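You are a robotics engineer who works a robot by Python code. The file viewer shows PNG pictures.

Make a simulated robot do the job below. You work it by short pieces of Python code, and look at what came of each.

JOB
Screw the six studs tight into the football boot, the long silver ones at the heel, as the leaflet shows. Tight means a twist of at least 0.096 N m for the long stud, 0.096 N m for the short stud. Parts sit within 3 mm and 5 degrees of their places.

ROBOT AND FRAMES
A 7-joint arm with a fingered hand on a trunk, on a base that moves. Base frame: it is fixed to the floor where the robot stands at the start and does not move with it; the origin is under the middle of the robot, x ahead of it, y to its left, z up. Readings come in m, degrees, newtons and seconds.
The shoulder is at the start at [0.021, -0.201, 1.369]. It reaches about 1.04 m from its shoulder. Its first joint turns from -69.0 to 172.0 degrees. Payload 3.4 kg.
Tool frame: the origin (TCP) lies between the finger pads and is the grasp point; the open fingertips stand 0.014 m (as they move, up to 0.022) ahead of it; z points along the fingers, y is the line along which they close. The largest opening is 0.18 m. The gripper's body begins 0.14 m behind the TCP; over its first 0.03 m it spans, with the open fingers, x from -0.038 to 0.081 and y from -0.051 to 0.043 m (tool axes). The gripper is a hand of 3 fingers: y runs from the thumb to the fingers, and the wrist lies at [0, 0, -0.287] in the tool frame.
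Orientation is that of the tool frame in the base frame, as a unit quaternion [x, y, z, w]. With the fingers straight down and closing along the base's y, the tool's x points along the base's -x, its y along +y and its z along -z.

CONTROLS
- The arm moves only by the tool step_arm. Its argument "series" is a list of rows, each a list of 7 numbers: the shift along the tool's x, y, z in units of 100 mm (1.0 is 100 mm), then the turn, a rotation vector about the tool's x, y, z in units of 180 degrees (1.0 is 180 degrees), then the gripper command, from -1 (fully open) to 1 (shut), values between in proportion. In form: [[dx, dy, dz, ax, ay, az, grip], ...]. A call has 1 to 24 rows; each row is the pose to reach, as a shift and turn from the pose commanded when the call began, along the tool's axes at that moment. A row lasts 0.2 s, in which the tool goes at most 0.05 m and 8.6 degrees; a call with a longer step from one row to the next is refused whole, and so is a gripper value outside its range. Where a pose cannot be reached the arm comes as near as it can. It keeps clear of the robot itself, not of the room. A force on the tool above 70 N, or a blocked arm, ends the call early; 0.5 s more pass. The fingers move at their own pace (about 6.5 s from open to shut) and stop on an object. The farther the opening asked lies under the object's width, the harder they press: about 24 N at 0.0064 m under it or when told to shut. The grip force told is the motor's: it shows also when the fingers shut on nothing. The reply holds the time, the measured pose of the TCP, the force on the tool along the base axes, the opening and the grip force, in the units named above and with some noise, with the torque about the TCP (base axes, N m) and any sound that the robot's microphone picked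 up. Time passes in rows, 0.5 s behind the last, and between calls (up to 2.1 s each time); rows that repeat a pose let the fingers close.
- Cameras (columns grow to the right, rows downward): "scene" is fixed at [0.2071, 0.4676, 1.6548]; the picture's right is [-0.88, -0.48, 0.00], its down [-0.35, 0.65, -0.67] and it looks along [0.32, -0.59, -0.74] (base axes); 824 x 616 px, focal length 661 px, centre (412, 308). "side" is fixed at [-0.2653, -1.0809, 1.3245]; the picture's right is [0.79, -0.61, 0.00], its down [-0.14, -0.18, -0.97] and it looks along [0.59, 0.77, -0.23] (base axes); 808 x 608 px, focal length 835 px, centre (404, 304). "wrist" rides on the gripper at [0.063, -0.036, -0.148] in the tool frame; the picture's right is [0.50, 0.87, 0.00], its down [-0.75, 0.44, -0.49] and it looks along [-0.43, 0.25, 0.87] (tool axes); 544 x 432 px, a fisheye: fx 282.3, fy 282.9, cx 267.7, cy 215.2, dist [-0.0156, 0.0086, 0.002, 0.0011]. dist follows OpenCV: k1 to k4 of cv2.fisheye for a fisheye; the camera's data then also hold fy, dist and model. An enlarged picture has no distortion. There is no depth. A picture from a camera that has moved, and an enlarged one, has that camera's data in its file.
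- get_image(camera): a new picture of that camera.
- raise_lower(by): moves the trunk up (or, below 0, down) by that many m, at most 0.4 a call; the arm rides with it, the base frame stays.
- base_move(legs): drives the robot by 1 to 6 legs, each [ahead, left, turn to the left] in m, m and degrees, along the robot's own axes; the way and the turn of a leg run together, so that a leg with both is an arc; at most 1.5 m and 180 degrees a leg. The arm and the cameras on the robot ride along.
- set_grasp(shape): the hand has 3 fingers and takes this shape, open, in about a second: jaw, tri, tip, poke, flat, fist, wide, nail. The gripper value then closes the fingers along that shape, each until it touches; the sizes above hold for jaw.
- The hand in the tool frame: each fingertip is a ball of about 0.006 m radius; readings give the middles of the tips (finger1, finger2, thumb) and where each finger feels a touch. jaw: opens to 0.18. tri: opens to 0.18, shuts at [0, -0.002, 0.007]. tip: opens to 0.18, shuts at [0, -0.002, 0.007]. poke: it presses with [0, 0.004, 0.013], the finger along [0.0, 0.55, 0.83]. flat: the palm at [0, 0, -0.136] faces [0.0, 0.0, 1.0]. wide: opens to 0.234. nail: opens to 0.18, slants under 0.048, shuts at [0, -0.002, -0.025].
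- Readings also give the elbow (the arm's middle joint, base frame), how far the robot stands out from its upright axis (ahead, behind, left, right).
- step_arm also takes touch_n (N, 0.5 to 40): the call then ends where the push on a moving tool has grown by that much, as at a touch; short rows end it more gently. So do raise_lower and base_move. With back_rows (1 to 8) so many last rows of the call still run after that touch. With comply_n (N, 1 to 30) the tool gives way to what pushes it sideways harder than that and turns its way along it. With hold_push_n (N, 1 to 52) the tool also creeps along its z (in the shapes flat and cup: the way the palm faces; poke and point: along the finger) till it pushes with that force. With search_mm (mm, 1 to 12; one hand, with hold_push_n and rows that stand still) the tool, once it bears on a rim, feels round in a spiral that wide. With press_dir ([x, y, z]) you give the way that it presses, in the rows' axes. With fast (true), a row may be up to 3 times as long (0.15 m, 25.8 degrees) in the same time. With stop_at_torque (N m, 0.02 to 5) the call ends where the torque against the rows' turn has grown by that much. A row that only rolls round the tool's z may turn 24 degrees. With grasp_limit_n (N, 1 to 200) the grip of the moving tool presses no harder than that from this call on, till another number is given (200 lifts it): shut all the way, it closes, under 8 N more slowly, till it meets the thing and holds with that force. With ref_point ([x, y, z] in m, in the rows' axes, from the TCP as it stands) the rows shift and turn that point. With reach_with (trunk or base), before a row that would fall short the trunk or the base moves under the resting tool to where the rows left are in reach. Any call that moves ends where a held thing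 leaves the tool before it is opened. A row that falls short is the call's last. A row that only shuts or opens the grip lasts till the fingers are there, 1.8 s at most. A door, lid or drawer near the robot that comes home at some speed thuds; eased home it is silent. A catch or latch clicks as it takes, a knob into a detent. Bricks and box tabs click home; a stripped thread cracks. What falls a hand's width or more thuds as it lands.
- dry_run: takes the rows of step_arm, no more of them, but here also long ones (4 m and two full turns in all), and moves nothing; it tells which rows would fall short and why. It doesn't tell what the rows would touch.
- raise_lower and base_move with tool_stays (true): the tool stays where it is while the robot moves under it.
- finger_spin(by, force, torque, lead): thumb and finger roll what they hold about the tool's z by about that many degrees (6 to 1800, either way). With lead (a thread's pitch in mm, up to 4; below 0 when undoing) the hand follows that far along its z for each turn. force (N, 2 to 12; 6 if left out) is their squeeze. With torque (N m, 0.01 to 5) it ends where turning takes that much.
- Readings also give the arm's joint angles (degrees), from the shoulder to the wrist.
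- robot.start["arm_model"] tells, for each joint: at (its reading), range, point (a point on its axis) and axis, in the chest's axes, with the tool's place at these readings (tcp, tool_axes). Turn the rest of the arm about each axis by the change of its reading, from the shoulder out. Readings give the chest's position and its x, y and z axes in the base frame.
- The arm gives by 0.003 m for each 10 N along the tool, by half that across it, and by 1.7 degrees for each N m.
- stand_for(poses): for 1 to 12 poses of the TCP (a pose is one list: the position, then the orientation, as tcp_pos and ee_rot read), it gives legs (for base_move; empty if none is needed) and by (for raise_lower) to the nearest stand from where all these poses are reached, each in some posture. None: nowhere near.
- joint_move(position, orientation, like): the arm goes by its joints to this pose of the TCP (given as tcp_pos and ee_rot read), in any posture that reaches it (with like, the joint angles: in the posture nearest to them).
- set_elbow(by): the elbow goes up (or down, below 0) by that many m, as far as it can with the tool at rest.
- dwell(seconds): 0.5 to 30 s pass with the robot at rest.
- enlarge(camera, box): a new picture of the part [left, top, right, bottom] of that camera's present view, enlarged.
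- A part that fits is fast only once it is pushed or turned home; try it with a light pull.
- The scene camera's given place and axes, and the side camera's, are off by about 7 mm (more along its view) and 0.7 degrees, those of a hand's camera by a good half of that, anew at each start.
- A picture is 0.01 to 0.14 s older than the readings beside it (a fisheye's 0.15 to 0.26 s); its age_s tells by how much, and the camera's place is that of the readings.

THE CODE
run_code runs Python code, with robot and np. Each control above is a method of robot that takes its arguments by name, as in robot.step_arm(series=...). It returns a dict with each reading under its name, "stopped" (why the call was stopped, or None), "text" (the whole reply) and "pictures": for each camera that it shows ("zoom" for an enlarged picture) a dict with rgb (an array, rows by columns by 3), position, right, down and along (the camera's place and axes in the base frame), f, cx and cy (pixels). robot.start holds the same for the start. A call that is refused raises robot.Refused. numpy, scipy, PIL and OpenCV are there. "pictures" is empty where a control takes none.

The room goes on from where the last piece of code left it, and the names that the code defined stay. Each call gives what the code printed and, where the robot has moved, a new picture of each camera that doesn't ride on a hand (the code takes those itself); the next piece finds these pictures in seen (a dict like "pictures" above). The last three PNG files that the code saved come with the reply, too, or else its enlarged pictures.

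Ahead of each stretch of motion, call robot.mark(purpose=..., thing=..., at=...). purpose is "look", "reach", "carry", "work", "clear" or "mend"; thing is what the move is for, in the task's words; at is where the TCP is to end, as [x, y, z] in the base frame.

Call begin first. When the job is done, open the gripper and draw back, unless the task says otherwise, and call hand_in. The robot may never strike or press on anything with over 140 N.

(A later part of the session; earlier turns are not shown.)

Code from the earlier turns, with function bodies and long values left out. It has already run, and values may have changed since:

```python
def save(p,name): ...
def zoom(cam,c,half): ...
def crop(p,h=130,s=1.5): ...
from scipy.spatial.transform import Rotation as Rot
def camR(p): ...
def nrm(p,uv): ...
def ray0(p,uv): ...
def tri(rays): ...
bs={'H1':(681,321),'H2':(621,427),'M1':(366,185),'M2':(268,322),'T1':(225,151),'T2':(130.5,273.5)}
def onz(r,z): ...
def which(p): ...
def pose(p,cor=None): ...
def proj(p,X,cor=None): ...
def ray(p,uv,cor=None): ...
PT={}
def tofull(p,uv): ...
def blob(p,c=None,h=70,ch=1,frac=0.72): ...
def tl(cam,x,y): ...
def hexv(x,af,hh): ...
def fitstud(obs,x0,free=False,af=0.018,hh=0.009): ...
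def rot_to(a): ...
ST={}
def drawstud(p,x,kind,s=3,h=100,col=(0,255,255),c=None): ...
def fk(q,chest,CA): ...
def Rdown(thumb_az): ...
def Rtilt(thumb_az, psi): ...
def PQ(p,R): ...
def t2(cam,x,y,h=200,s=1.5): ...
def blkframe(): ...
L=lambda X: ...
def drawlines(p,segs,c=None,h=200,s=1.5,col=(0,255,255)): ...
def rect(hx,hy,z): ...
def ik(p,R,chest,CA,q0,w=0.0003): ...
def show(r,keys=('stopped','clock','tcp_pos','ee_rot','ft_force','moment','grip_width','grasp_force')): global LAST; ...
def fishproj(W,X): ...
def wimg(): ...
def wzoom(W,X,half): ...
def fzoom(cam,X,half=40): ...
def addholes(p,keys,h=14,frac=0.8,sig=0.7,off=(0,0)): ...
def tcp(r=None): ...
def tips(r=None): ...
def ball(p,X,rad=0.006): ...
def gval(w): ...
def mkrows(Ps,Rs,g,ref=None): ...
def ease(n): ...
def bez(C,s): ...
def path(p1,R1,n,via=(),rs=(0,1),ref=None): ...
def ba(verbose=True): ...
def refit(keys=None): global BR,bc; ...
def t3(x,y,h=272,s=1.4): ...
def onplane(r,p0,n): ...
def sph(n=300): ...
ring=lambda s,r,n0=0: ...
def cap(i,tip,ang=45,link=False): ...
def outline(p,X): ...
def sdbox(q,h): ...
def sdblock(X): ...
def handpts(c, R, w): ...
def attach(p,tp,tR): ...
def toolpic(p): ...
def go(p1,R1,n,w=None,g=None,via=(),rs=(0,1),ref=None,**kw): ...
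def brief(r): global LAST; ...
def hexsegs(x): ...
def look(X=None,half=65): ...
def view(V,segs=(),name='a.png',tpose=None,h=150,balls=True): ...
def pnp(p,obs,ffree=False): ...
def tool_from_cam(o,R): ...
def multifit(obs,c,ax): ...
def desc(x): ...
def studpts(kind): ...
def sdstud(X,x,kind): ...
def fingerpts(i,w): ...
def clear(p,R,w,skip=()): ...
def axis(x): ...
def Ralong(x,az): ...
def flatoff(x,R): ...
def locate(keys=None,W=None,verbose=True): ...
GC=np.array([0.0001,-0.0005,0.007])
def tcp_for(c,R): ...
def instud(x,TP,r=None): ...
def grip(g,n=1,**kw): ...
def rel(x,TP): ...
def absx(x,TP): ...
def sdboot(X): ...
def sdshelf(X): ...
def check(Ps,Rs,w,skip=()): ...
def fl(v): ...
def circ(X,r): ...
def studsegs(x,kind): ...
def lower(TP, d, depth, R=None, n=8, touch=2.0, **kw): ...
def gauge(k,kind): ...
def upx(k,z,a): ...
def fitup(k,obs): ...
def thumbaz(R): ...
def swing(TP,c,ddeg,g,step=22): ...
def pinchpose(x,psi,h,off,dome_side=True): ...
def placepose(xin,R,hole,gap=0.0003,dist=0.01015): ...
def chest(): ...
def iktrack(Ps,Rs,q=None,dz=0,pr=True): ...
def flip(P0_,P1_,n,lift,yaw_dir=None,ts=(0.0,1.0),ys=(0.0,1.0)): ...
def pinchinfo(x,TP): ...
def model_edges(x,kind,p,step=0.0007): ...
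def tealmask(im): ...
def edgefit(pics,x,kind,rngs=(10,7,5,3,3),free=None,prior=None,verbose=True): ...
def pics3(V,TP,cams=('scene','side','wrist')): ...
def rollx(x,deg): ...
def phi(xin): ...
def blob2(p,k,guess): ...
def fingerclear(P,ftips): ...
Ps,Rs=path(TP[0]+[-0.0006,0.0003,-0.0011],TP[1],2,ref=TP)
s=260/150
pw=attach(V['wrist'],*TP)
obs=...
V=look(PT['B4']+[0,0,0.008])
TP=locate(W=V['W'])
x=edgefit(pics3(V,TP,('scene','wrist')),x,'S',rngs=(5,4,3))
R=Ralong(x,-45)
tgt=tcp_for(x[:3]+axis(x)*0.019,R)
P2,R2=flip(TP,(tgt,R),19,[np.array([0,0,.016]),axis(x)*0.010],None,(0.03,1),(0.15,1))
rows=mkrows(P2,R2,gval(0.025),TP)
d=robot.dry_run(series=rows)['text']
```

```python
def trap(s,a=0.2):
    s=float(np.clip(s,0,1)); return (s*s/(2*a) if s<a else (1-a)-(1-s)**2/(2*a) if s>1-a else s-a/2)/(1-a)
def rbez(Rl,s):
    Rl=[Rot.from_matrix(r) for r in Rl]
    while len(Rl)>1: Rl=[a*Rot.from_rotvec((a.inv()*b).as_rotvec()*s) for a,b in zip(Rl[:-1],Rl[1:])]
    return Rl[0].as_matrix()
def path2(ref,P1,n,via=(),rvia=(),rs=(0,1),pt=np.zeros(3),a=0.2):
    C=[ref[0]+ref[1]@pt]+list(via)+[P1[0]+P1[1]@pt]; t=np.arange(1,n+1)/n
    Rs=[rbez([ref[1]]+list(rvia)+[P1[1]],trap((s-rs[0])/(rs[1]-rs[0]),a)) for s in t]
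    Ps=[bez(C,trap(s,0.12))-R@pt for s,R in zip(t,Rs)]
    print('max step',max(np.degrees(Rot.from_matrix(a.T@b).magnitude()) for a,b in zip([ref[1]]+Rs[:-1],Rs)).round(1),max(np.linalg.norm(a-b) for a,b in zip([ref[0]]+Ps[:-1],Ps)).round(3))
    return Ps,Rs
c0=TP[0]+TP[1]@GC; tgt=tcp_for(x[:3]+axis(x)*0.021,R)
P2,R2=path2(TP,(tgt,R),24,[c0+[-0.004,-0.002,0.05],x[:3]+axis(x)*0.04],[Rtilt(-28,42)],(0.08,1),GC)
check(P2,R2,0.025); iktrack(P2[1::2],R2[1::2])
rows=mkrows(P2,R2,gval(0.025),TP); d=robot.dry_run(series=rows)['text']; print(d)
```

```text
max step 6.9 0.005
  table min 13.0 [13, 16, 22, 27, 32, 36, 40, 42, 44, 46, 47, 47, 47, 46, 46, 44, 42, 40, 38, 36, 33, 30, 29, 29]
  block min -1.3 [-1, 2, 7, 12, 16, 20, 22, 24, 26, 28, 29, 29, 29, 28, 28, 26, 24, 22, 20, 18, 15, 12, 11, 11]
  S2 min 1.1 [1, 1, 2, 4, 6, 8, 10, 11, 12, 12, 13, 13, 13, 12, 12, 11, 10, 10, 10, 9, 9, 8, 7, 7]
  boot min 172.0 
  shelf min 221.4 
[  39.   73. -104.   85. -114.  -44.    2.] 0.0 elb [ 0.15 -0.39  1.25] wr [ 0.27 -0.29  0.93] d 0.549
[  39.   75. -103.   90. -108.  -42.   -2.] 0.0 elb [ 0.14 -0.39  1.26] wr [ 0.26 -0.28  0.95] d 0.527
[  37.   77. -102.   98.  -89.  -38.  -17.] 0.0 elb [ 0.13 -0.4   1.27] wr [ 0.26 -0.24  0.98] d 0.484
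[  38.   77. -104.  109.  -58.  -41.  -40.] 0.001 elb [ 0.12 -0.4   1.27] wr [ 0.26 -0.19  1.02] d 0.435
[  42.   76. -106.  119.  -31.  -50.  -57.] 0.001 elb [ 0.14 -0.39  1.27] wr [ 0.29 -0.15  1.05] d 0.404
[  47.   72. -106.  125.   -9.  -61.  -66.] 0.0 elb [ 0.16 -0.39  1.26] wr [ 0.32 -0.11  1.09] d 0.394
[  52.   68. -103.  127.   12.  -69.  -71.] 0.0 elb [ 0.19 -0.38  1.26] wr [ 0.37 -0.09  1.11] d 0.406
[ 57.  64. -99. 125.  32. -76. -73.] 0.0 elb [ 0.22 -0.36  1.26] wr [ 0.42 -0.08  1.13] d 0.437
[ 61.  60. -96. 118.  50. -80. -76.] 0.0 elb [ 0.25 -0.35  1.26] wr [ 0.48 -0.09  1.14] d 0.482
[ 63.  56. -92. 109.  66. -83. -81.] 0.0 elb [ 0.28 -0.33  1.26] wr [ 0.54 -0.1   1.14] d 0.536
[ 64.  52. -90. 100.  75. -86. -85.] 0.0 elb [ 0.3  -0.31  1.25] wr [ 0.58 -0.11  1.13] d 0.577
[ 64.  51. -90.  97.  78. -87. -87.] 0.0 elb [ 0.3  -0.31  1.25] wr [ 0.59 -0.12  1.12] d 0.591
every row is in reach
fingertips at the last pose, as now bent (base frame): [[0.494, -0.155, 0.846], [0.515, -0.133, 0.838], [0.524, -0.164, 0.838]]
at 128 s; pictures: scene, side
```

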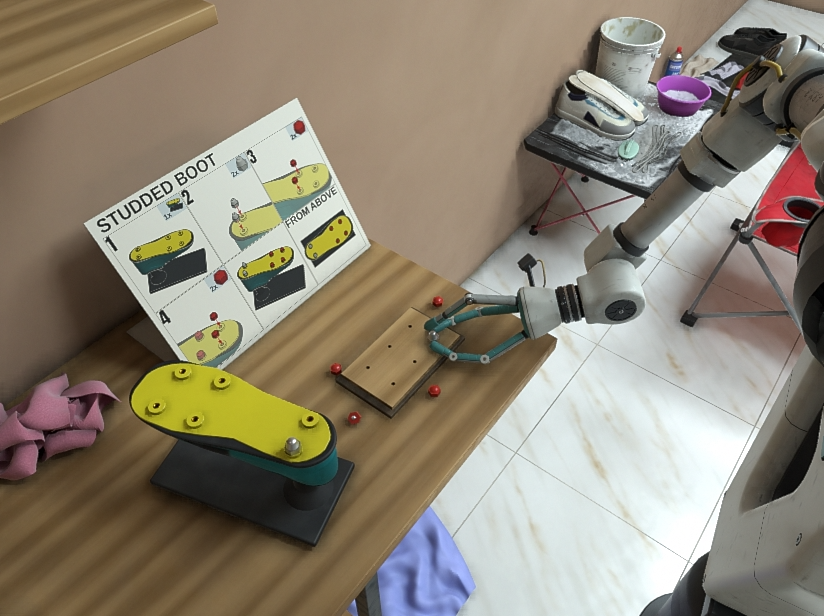

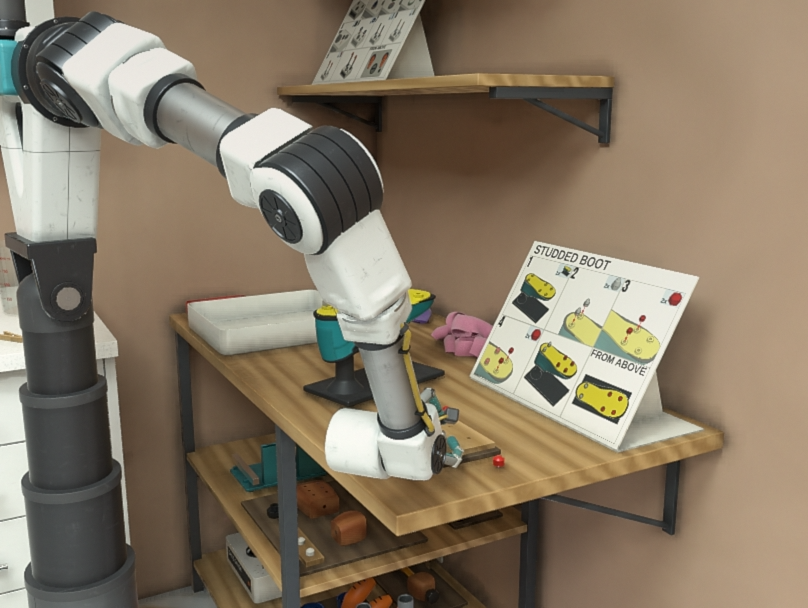

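```python
robot.mark(purpose='reach',thing='second long silver stud, from above',at=fl(tcp_for(x[:3]+axis(x)*0.008,R)))
brief(robot.step_arm(series=rows))
V=look(PT['B4']+[0,0,0.010]); TP=locate(W=V['W']); print('err',(TP[0]-tgt)*1000)
x=edgefit(pics3(V,TP),x,'S',rngs=(8,6,4,3)); desc(x); print((x[:3]-PT['B4'])*1000); instud(x,TP)
view(V,studsegs(x,'S'),tpose=TP,h=150,balls=False)
```

```text
clock: 133.0
tcp_pos: [0.5121, -0.1482, 0.8481]
ee_rot: [-0.379, 0.914, 0.002, -0.144]
ft_force: [-0.5, -0.6, -0.4]
moment: [0.01, -0.03, 0.0]
grip_width: 0.0241
grasp_force: 0.1
fingertips: [[0.017, 0.0098, 0.0078], [-0.0161, 0.0099, 0.0066], [0.0001, -0.0192, 0.0082]]
joint angles: [60.9, 51.2, -85.8, 98.8, 76.2, -89.5, -86.1]
elbow: [0.2954, -0.3101, 1.2408]
joints allow a turn about the tool's z of: [260.0, -80.0]
--
located by ['B2', 'B3', 'B6'] res [-0.  -0.7  3.1  1.9 -2.7 -0.5] true [ 0.5123 -0.1473  0.8471] true-read mm [ 0.2  0.9 -1. ] [ 0.02 -0.08  0.05]
err [-1.275   2.25   -1.7951]
edge pts [62, 70, 145] median res 0.74
base [ 0.5062 -0.1532  0.8212] axis [0.149  0.0669 0.9866] tilt 9.4 az 24.2 vertex z [-1.6 -0.7  0.9  1.6  0.7 -0.9] vaz 29.6
[1.2762 0.5135 2.2191]
tips in stud frame: r [17.6 22.9 17.7] ang [ 5. 16. 27.] h [21.5 19.  17.6] centre [ 2.7  2.8 19.4] over table [44.1 36.6 36.1]
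at 133 s; pictures: scene, side, a.png
```

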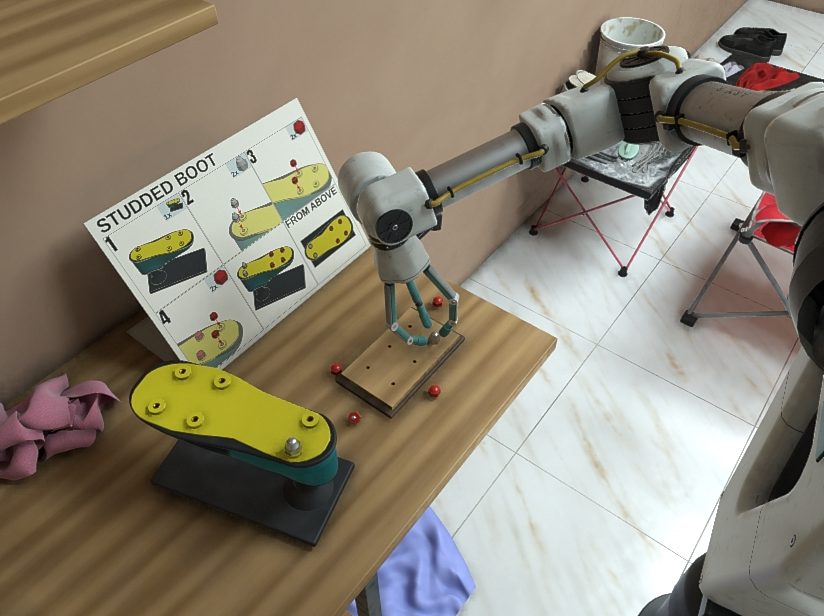

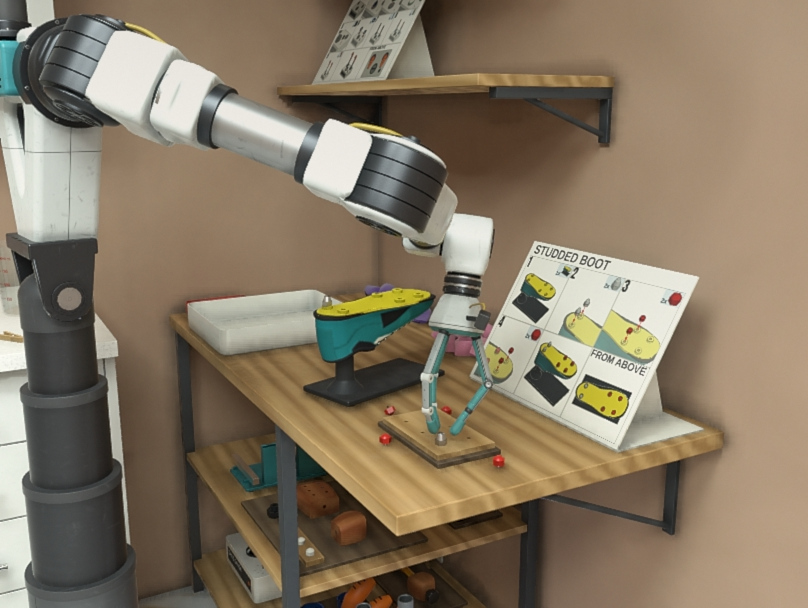

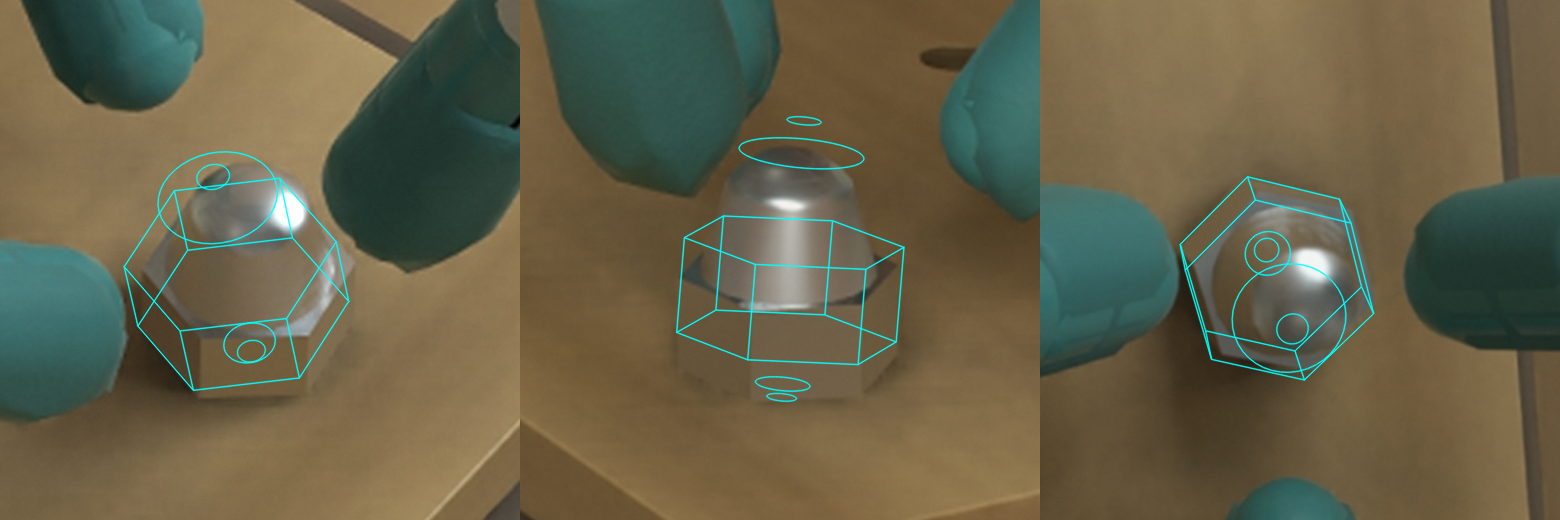

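```python
x=edgefit(pics3(V,TP,('scene','side')),upx('B4',0,28)+[0.0005,0,0,0,0,0],'S',rngs=(8,6,4,3),free=[1,1,1,0,0,1]); desc(x); print((x[:3]-PT['B4'])*1000); ST['S2']=x
def loc_by_stud(V,TP,x,kind):
    """shift of the tool so that the hand camera sees the stud where it is (across the view only)"""
    pw=attach(V['wrist'],*TP); y=edgefit([pw],x,kind,rngs=(10,7,5,3,3),free=[1,1,0,0,0,0],verbose=False); d=x[:3]-y[:3]; print('hand camera offset mm',d*1000); return TP[0]+d,TP[1]
TP2=loc_by_stud(V,TP,x,'S')
view(V,studsegs(x,'S'),tpose=TP2,h=180,balls=True)
```

```text
edge pts [189, 179] median res 0.05
base [ 0.506  -0.1537  0.8192] axis [0. 0. 1.] tilt 0.0 az 0.0 vertex z [0. 0. 0. 0. 0. 0.] vaz 30.8
[1.0622 0.0327 0.2024]
hand camera offset mm [-0.2857 -0.9069  0.    ]
at 133 s; pictures: a.png
```

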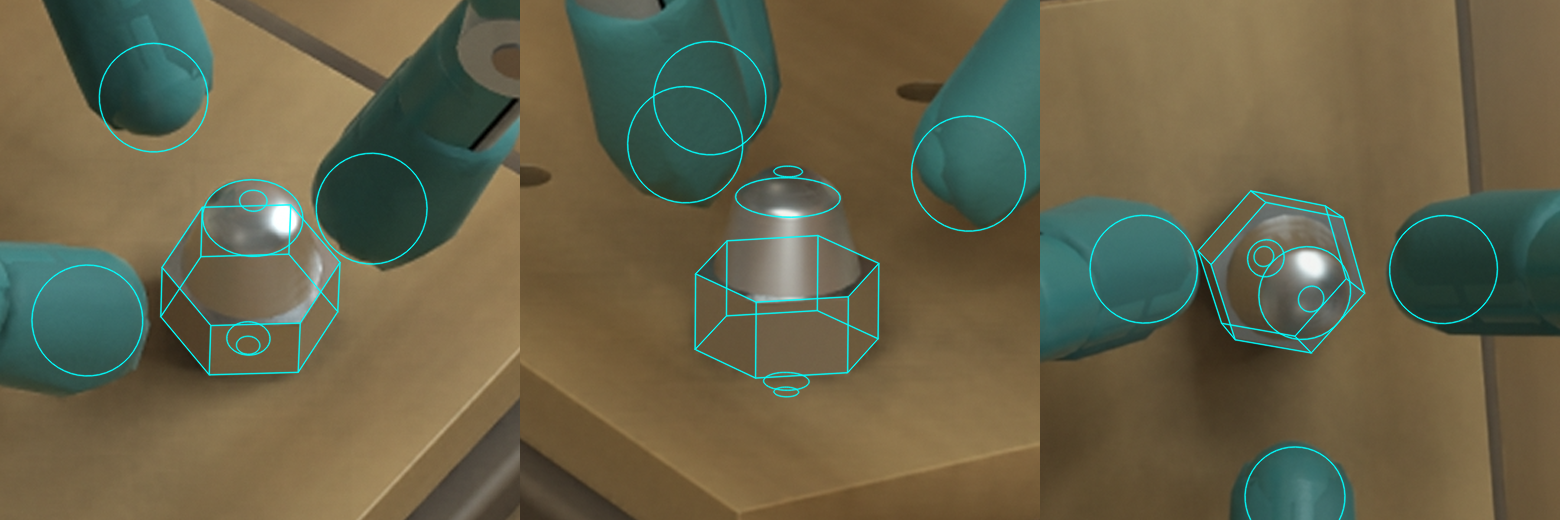

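```python
TP=(TP2[0]+[0,0,0.0007],TP2[1]); R=Rdown(-59.2); tgt=tcp_for(x[:3]+[0,0,0.0080],R)
P2,R2=path2(TP,(tgt,R),10,[x[:3]+[0,0,0.02]],(),(0,0.7),GC)
brief(robot.step_arm(series=mkrows(P2,R2,gval(0.025),TP),touch_n=3))
V=look(x[:3]+[0,0,0.008]); TP=locate(W=V['W']); print('err',(TP[0]-tgt)*1000); loc_by_stud(V,TP,x,'S'); instud(x,TP)
view(V,hexsegs(x),tpose=TP,h=180,balls=True)
for h in (0.005,0.006,0.007,0.009):
    print(h,[min(clear(PT['H1']+[0,0,h+0.007],Rdown(a),w,['S2']).get('S1',99) for a in range(80,120,5)) for w in (0.014,0.018,0.022,0.025)])
```

```text
max step 3.9 0.002
clock: 135.5
tcp_pos: [0.5058, -0.1552, 0.8346]
ee_rot: [-0.268, 0.963, 0.0, -0.002]
ft_force: [-0.7, 0.5, -0.2]
moment: [0.03, -0.02, -0.01]
grip_width: 0.0241
grasp_force: 0.1
fingertips: [[0.017, 0.0098, 0.0078], [-0.0161, 0.0099, 0.0066], [0.0001, -0.0192, 0.0082]]
joint angles: [53.0, 62.8, -83.6, 112.4, 63.3, -72.6, -68.1]
elbow: [0.2269, -0.3557, 1.2503]
joints allow a turn about the tool's z of: [330.0, -100.0]
--
located by ['B1', 'B2', 'B5', 'B6'] res [-0.3  0.2  0.3 -0.1 -0.2 -0.   0.3  0.1] true [ 0.5064 -0.1545  0.8361] true-read mm [0.6 0.7 1.5] [ 0.01 -0.01  0.07]
err [ 0.5678 -1.252   1.9328]
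hand camera offset mm [ 0.0402 -0.1368  0.    ]
tips in stud frame: r [19.3 18.4 20.1] ang [ 3. -0. -0.] h [ 9.2 10.3  8.7] centre [-0.4 -0.7  9.4] over table [27.4 28.5 26.9]
0.005 [2.8, 1.3, -0.0, -1.1]
0.006 [3.5, 2.1, 0.7, -0.4]
0.007 [4.1, 2.8, 1.3, 0.1]
0.009 [5.1, 3.9, 2.4, 1.2]
at 136 s; pictures: scene, side, a.png
```

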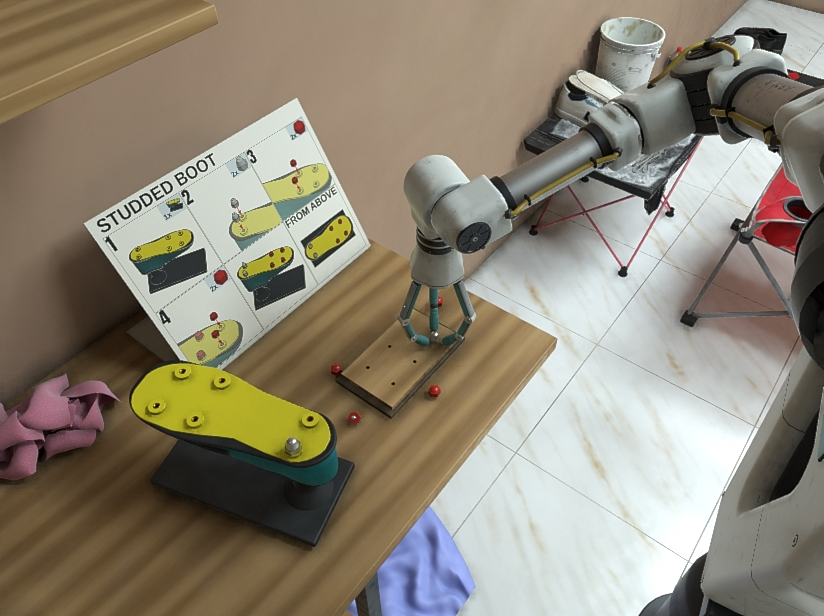

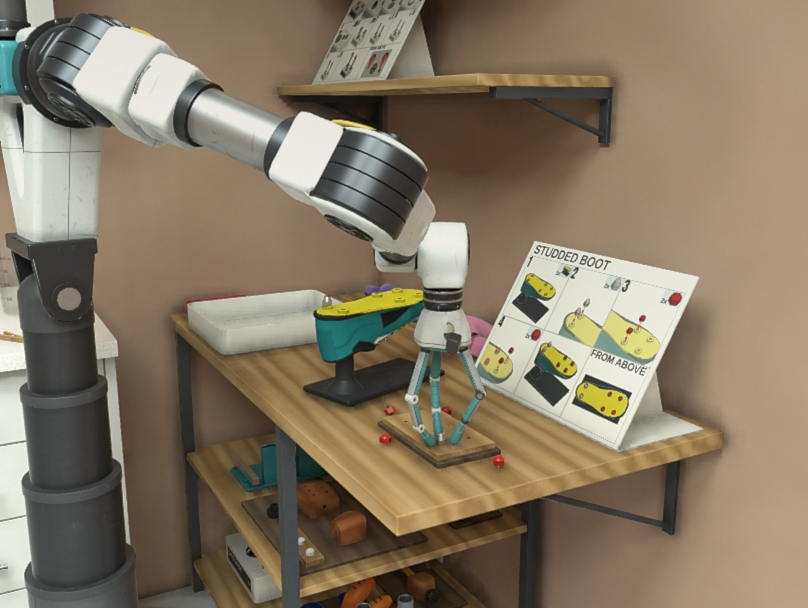

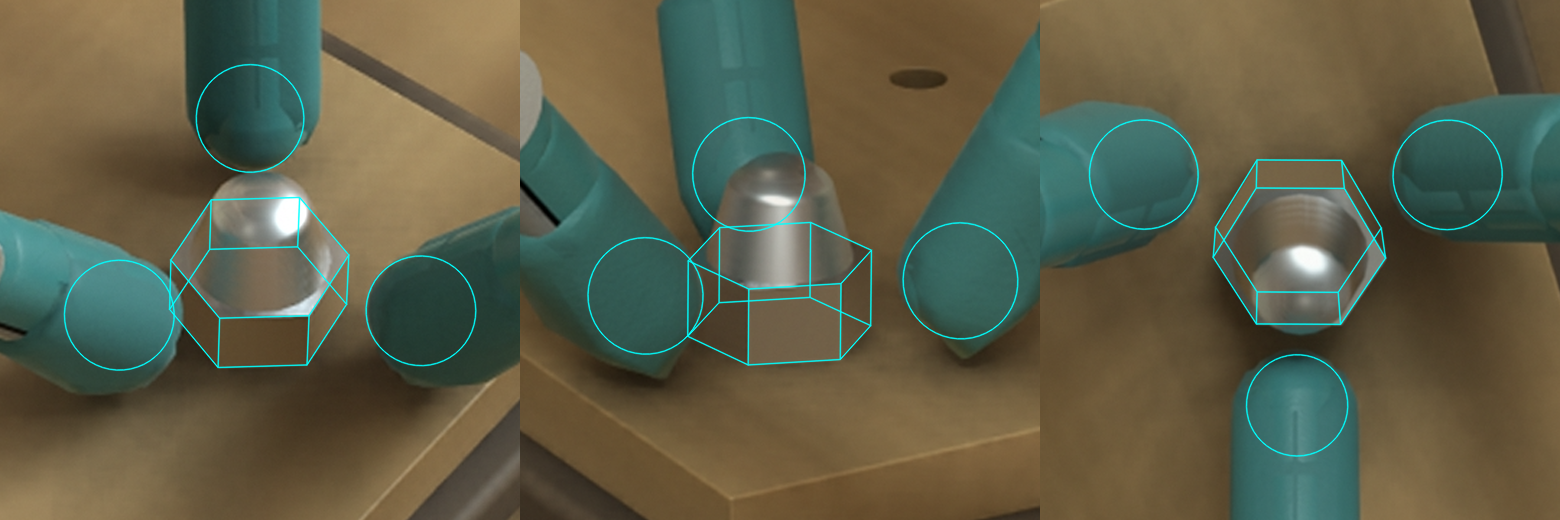

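```python
def settle_grip(tgt,R,w,lim=7,g=1):
    Ps,Rs=path(tgt,R,2,ref=TP); rows=mkrows(Ps,Rs,gval(w),TP); rows.append(rows[-1][:6]+[g])
    brief(robot.step_arm(series=rows,grasp_limit_n=lim))
settle_grip(tgt,R,0.025)
V=look(x[:3]+[0,0,0.008]); TP=locate(W=V['W']); print('err',(TP[0]-tgt)*1000)
x=edgefit(pics3(V,TP),x,'S',rngs=(6,4,3)); desc(x); instud(x,TP); xin=rel(x,TP); print(xin[:3],axis(xin))
view(V,hexsegs(x),tpose=TP,h=150,balls=False)
```

```text
clock: 137.3
tcp_pos: [0.5058, -0.1531, 0.832]
ee_rot: [-0.264, 0.965, -0.001, -0.002]
ft_force: [-0.6, 1.0, 0.8]
moment: [-0.05, 0.0, -0.02]
grip_width: 0.0162
grasp_force: 6.9
fingertips: [[0.0121, 0.0073, 0.0075], [-0.0119, 0.0066, 0.0066], [0.0004, -0.013, 0.0064]]
touch: [[0.0087, 0.005, 0.0086], [-0.0072, 0.0055, 0.0072], [-0.0001, -0.0092, 0.0071]]
joint angles: [52.8, 62.5, -83.6, 112.1, 63.1, -72.5, -67.5]
elbow: [0.2266, -0.3554, 1.2457]
joints allow a turn about the tool's z of: [330.0, -110.0]
--
located by ['B1', 'B2', 'B5', 'B6'] res [-0.7 -4.3  3.9  1.6 -1.1  1.4  0.1 -0.5] true [ 0.5048 -0.1535  0.8337] true-read mm [-1.  -0.4  1.7] [ 0.09  0.01 -0.01]
err [-0.9768 -0.3066 -0.4959]
edge pts [118, 62, 101] median res 0.93
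base [ 0.5049 -0.1533  0.8188] axis [0.0651 0.059  0.9961] tilt 5.0 az 42.1 vertex z [-0.8 -0.6  0.3  0.8  0.6 -0.3] vaz 30.2
tips in stud frame: r [14.7 12.6 13.4] ang [ 2.  0. -5.] h [6.5 9.3 8.2] centre [-1.1  0.   8. ] over table [25.3 26.1 26.3]
[-0.0002  0.0001  0.0149] [-0.0823  0.0182 -0.9964]
at 137 s; pictures: scene, side, a.png
```

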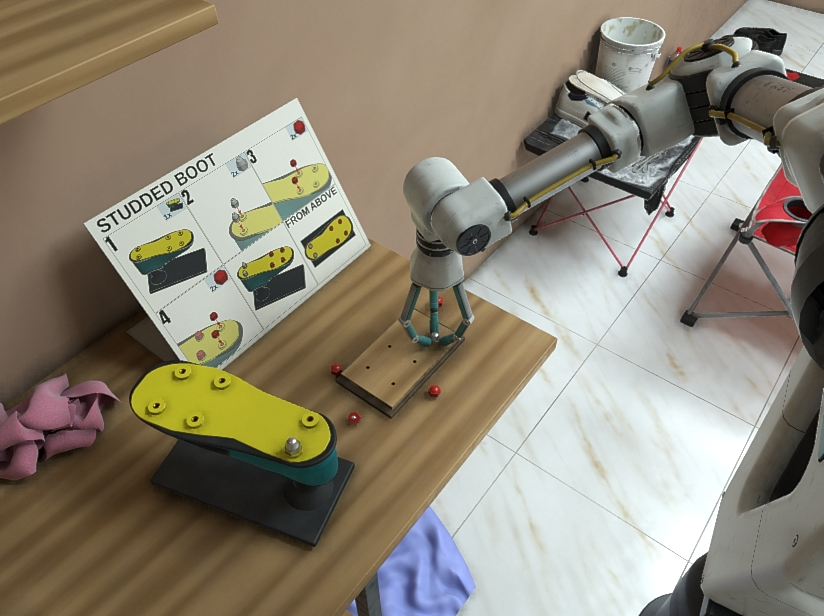

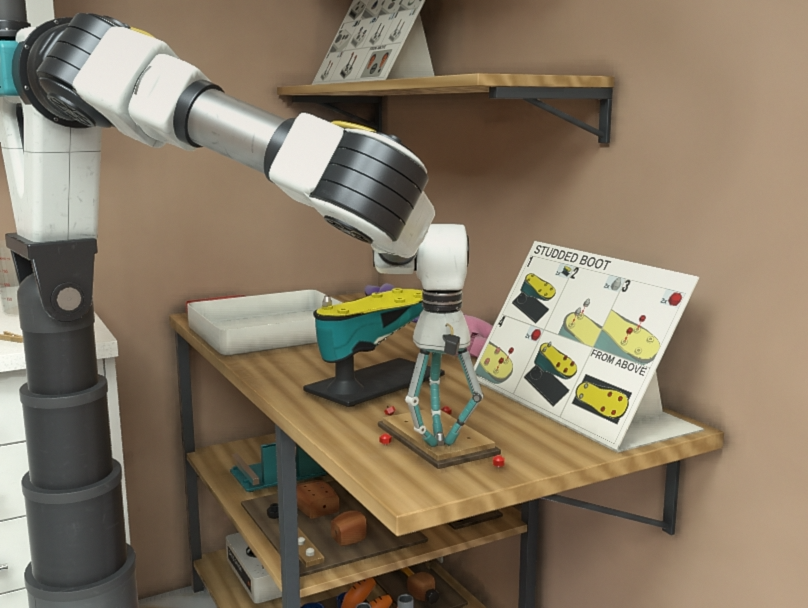

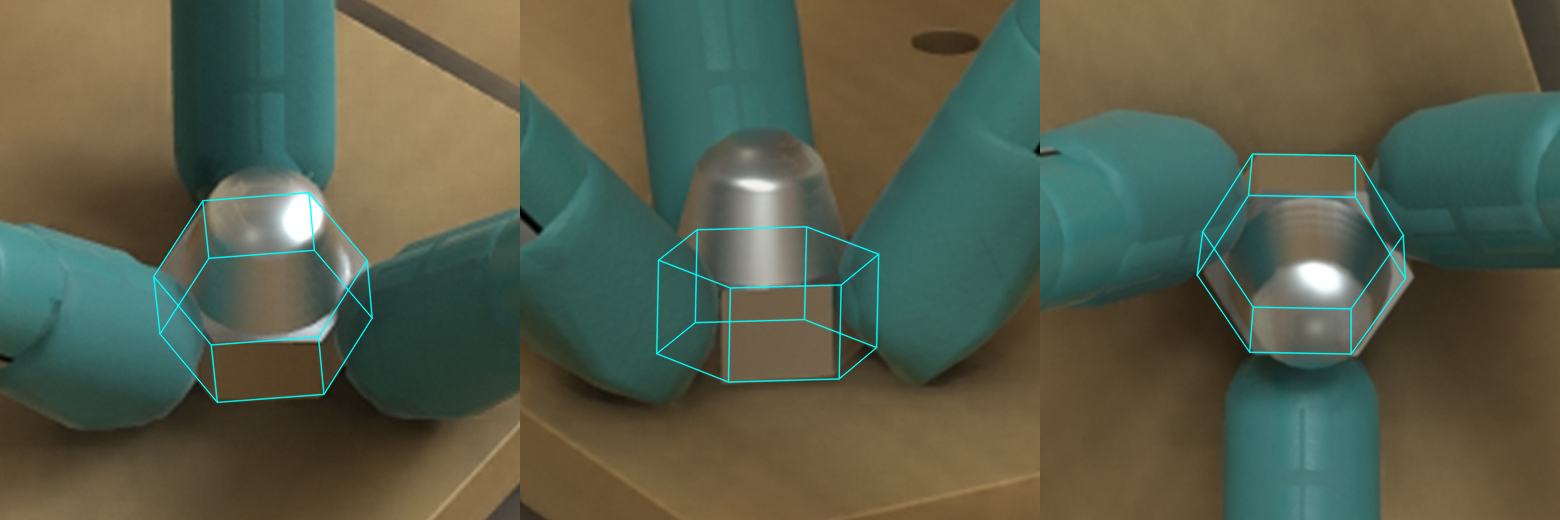

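```python
def rest():
    for i in range(5): wimg()
V=look(x[:3]+[0,0,0.008]); TP=locate(W=V['W']); print('err',(TP[0]-tgt)*1000)
x=edgefit(pics3(V,TP),upx('B4',0.0002,30.8)+[0.0003,0.0003,0,0,0,0],'S',rngs=(8,6,4,3)); desc(x); instud(x,TP); xin=rel(x,TP); print(xin[:3],axis(xin))
view(V,studsegs(x,'S'),tpose=TP,h=150,balls=False)
R=Rdown(15); tgt=tcp_for(PT['H1']+[0,0,0.0054+0.008+0.006],R)
via=[TP[0]+[0,0,0.10],np.array([0.525,0.0,1.06]),tgt+[0,0,0.05]]
Ps,Rs=path(tgt,R,19,via,(0.04,0.95),TP); check(Ps,Rs,0.016,['S2']); iktrack(Ps[::3],Rs[::3])
rows=mkrows(Ps,Rs,1,TP); print(np.abs(np.diff(np.array(rows)[:,5])).max()*180)
```

```text
located by ['B1', 'B2', 'B5', 'B6'] res [-0.7 -4.2  3.8  1.5 -1.2  1.4  0.1 -0.5] true [ 0.5048 -0.1535  0.8337] true-read mm [-1.  -0.4  1.7] [ 0.09  0.02 -0.01]
err [-0.9795 -0.3092 -0.4947]
edge pts [121, 88, 129] median res 0.47
base [ 0.5048 -0.1528  0.8193] axis [-0.0005  0.0264  0.9997] tilt 1.5 az 91.2 vertex z [-0.1 -0.3 -0.1  0.1  0.3  0.1] vaz 28.8
tips in stud frame: r [14.2 12.8 13.8] ang [ 4. -1. -2.] h [6.9 8.  7.6] centre [-0.7 -0.5  7.5] over table [25.3 26.1 26.3]
[-0.0004  0.0006  0.0144] [-0.0092  0.0237 -0.9997]
  table min 20.0 [20, 28, 42, 59, 79, 101, 124, 145, 165, 182, 196, 206, 212, 214, 211, 204, 194, 186, 183]
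  block min 2.0 [2, 10, 24, 41, 61, 83, 106, 127, 147, 164, 178, 191, 203, 214, 221, 224, 221, 216, 214]
  boot min 16.5 [204, 204, 200, 192, 180, 165, 148, 133, 117, 97, 82, 67, 55, 47, 44, 37, 27, 19, 16]
  shelf min 117.1 
  S1 min 13.7 [19, 15, 14]
[ 53.  63. -83. 112.  64. -72. -68.] 0.0 elb [ 0.23 -0.36  1.25] wr [ 0.51 -0.15  1.12] d 0.521
[ 56.  64. -82. 116.  66. -76. -72.] 0.0 elb [ 0.23 -0.36  1.26] wr [ 0.51 -0.14  1.16] d 0.503
[ 62.  62. -81. 122.  71. -84. -82.] 0.0 elb [ 0.25 -0.35  1.28] wr [ 0.51 -0.1   1.23] d 0.475
[ 69.  54. -80. 125.  76. -91. -92.] 0.0 elb [ 0.3  -0.32  1.28] wr [ 0.52 -0.02  1.29] d 0.462
[  74.   42.  -80.  123.   79.  -95. -101.] 0.0 elb [ 0.36 -0.26  1.29] wr [0.52 0.07 1.32] d 0.472
[  75.   33.  -82.  119.   78.  -95. -110.] 0.0 elb [ 0.39 -0.21  1.28] wr [0.52 0.13 1.31] d 0.493
[  73.   31.  -84.  117.   76.  -94. -110.] 0.0 elb [ 0.4  -0.2   1.27] wr [0.52 0.14 1.29] d 0.5
6.752209832166916
at 137 s; pictures: a.png
```

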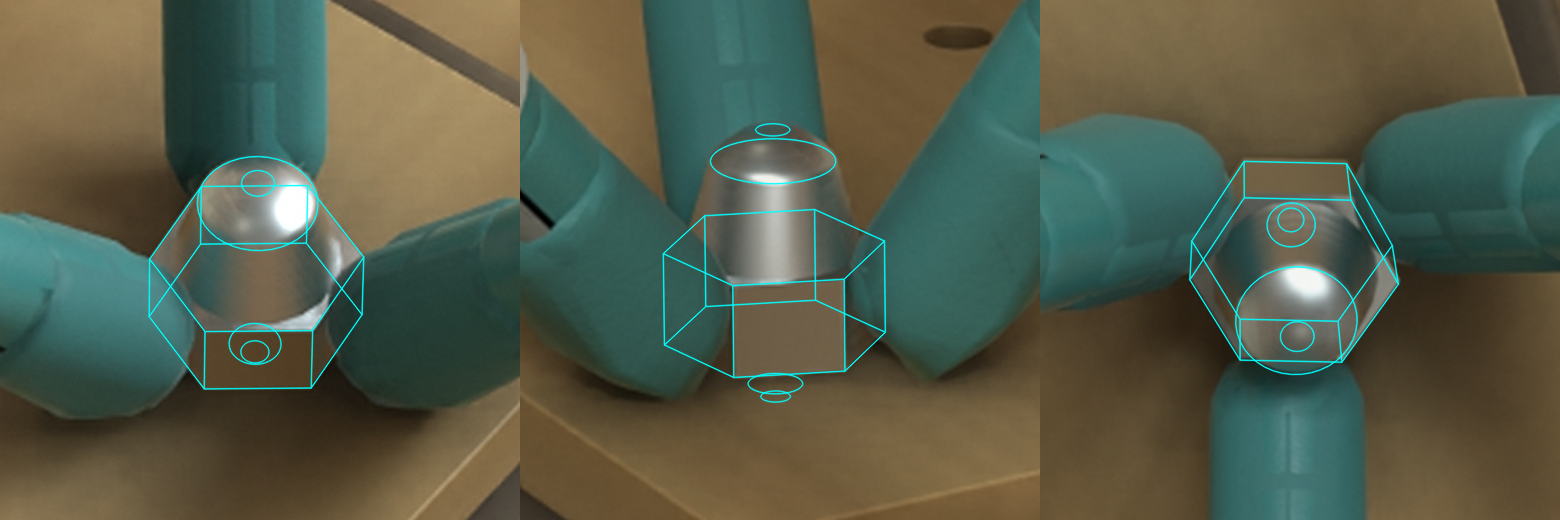

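```python
for k in ('B3','B6','B2'):
    p=fzoom('scene',PT[k]); uv=blob2(p,k,p); print(k,None if uv is None else uv-proj(p,PT[k]))
d=robot.dry_run(series=rows)['text']; assert d.startswith('every row'),d
robot.mark(purpose='carry',thing='second long silver stud to the heel',at=fl(PT['H1']+[0,0,0.018]))
brief(robot.step_arm(series=rows)); rest()
V=look(); TP=locate([k for k in bs if k!='H2'],W=V['W']); print('err mm',(TP[0]-tgt)*1000)
x=edgefit(pics3(V,TP,('side','wrist')),absx(xin,TP),'S',rngs=(10,7,4,3)); desc(x); xin=rel(x,TP); print(xin[:3],axis(xin))
view(V,studsegs(x,'S')+[circ(PT['H1'],0.0045)],tpose=TP,balls=False); save(V['W'],'b.png')
```

```text
B3 [-0.0889  0.1713]
B6 [-0.1105 -0.0612]
B2 [-0.1068 -0.01  ]
clock: 141.5
tcp_pos: [0.5254, 0.1463, 0.9995]
ee_rot: [0.793, -0.609, 0.001, -0.003]
ft_force: [-0.4, 0.0, -0.2]
moment: [0.02, 0.01, 0.0]
grip_width: 0.0159
grasp_force: 7.1
fingertips: [[0.0121, 0.0073, 0.0075], [-0.0119, 0.0066, 0.0066], [0.0004, -0.013, 0.0064]]
touch: [[0.0094, 0.0049, 0.007], [-0.0083, 0.0061, 0.0075], [-0.0003, -0.0095, 0.0067]]
joint angles: [73.0, 30.6, -84.0, 117.3, 75.0, -94.0, -109.5]
elbow: [0.394, -0.1953, 1.2692]
joints allow a turn about the tool's z of: [290.0, -60.0]
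--
located by ['M1', 'M2', 'T1', 'T2'] res [-0.2 -0.5  0.4  0.3 -0.1 -0.2  0.1  0.2] true [0.5252 0.1446 0.9996] true-read mm [-0.2 -1.7  0.1] [-0.03 -0.01  0.04]
err mm [ 0.2866  0.226  -0.086 ]
edge pts [83, 120] median res 0.61
base [0.5251 0.1446 0.9853] axis [-0.0476 -0.0204  0.9987] tilt 3.0 az -156.8 vertex z [ 0.1 -0.4 -0.5 -0.1  0.4  0.5] vaz 43.3
[-0.0001  0.0002  0.0143] [ 0.0059  0.0453 -0.999 ]
at 141 s; pictures: scene, side, a.png, b.png
```

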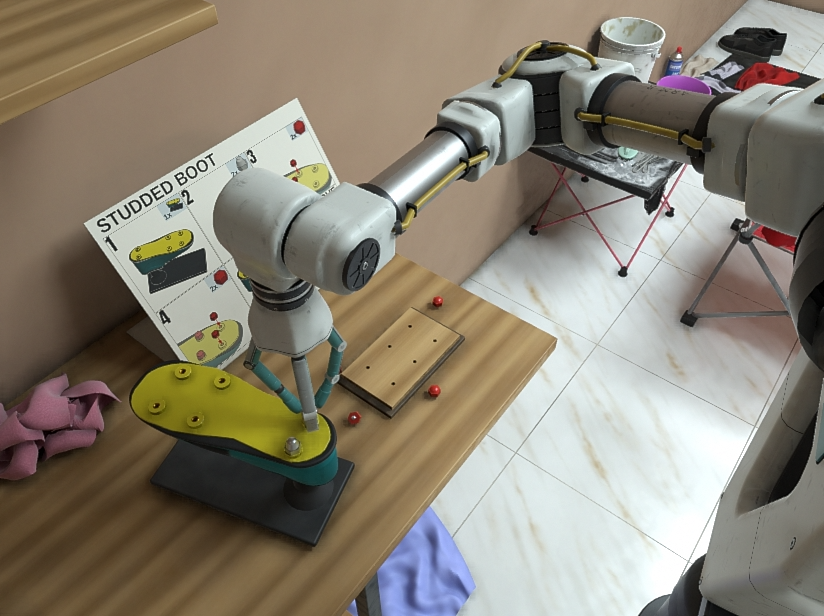

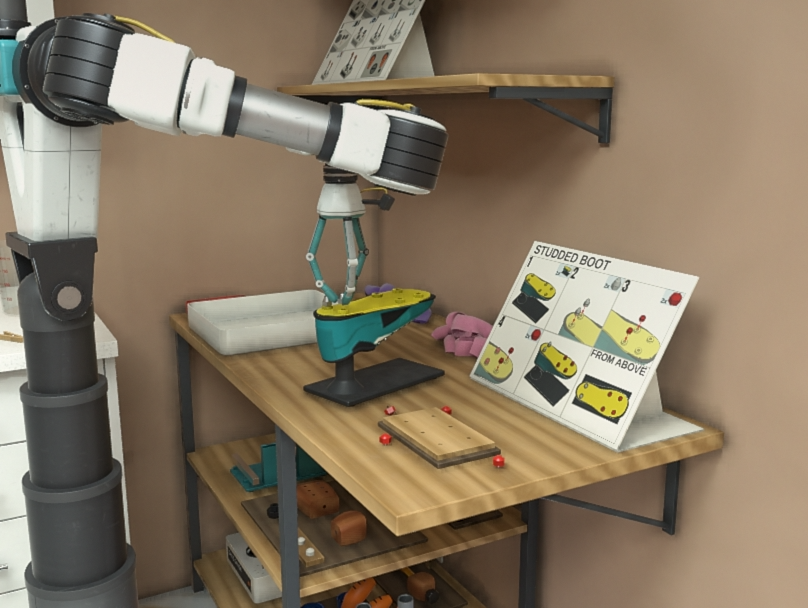

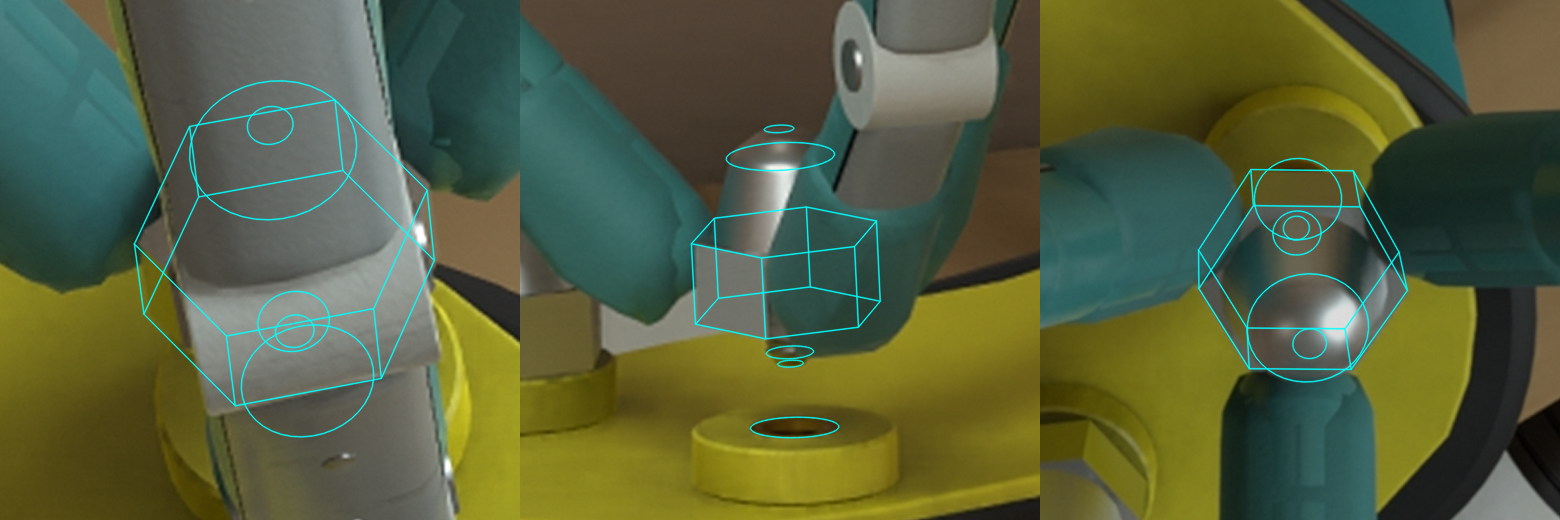

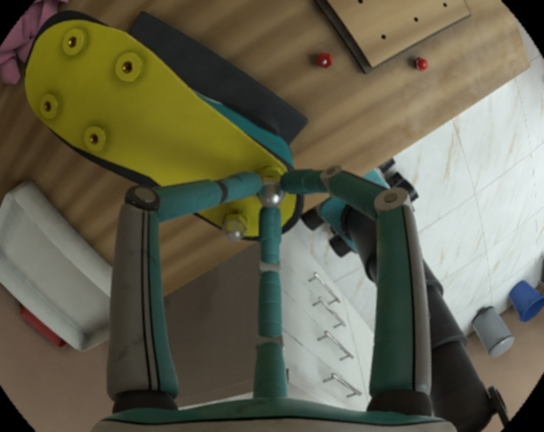

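```python
tip=x[:3]-axis(x)*0.0054; d=PT['H1']-tip; print(d*1000)
lower(TP,d,0.0033,n=4,touch=5); rest()
KEYS=['M1','M2','T1','T2']
V=look(); TP=locate(KEYS,W=V['W']); xs=absx(xin,TP); print('base over socket (rigid) mm',(xs[:3]-PT['H1'])*1000)
x=edgefit(pics3(V,TP,('side','wrist')),xs,'S',rngs=(10,7,4,3)); desc(x); print((x[:3]-PT['H1'])*1000)
view(V,studsegs(x,'S')+[circ(PT['H1'],0.0045)],tpose=TP,balls=False)
```

```text
[ 0.121  -0.3497 -6.6451]
clock: 143.1
tcp_pos: [0.5257, 0.145, 0.9897]
ee_rot: [0.793, -0.609, 0.001, -0.005]
ft_force: [0.4, 2.4, 1.4]
moment: [0.01, -0.01, 0.02]
grip_width: 0.0164
grasp_force: 7.4
fingertips: [[0.0121, 0.0073, 0.0075], [-0.0119, 0.0066, 0.0066], [0.0004, -0.013, 0.0064]]
touch: [[0.0072, 0.0045, 0.0071], [-0.0092, 0.0048, 0.0058], [0.0, -0.0084, 0.0067]]
joint angles: [72.2, 30.7, -84.6, 117.0, 73.9, -93.3, -109.8]
elbow: [0.3926, -0.1953, 1.2648]
joints allow a turn about the tool's z of: [290.0, -60.0]
--
located by ['M1', 'M2', 'T1', 'T2'] res [-0.2 -0.3  0.2  0.  -0.3 -0.1  0.2  0.4] true [0.5253 0.1444 0.9893] true-read mm [-0.4 -0.6 -0.4] [-0.03  0.01  0.07]
base over socket (rigid) mm [-0.2808  0.1683  1.7957]
edge pts [65, 104] median res 0.8
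base [0.526  0.1455 0.9755] axis [-0.1209 -0.091   0.9885] tilt 8.7 az -143.0 vertex z [ 0.7 -0.8 -1.5 -0.7  0.8  1.5] vaz 40.1
[0.5442 1.1663 2.2673]
at 143 s; pictures: scene, side, a.png
```

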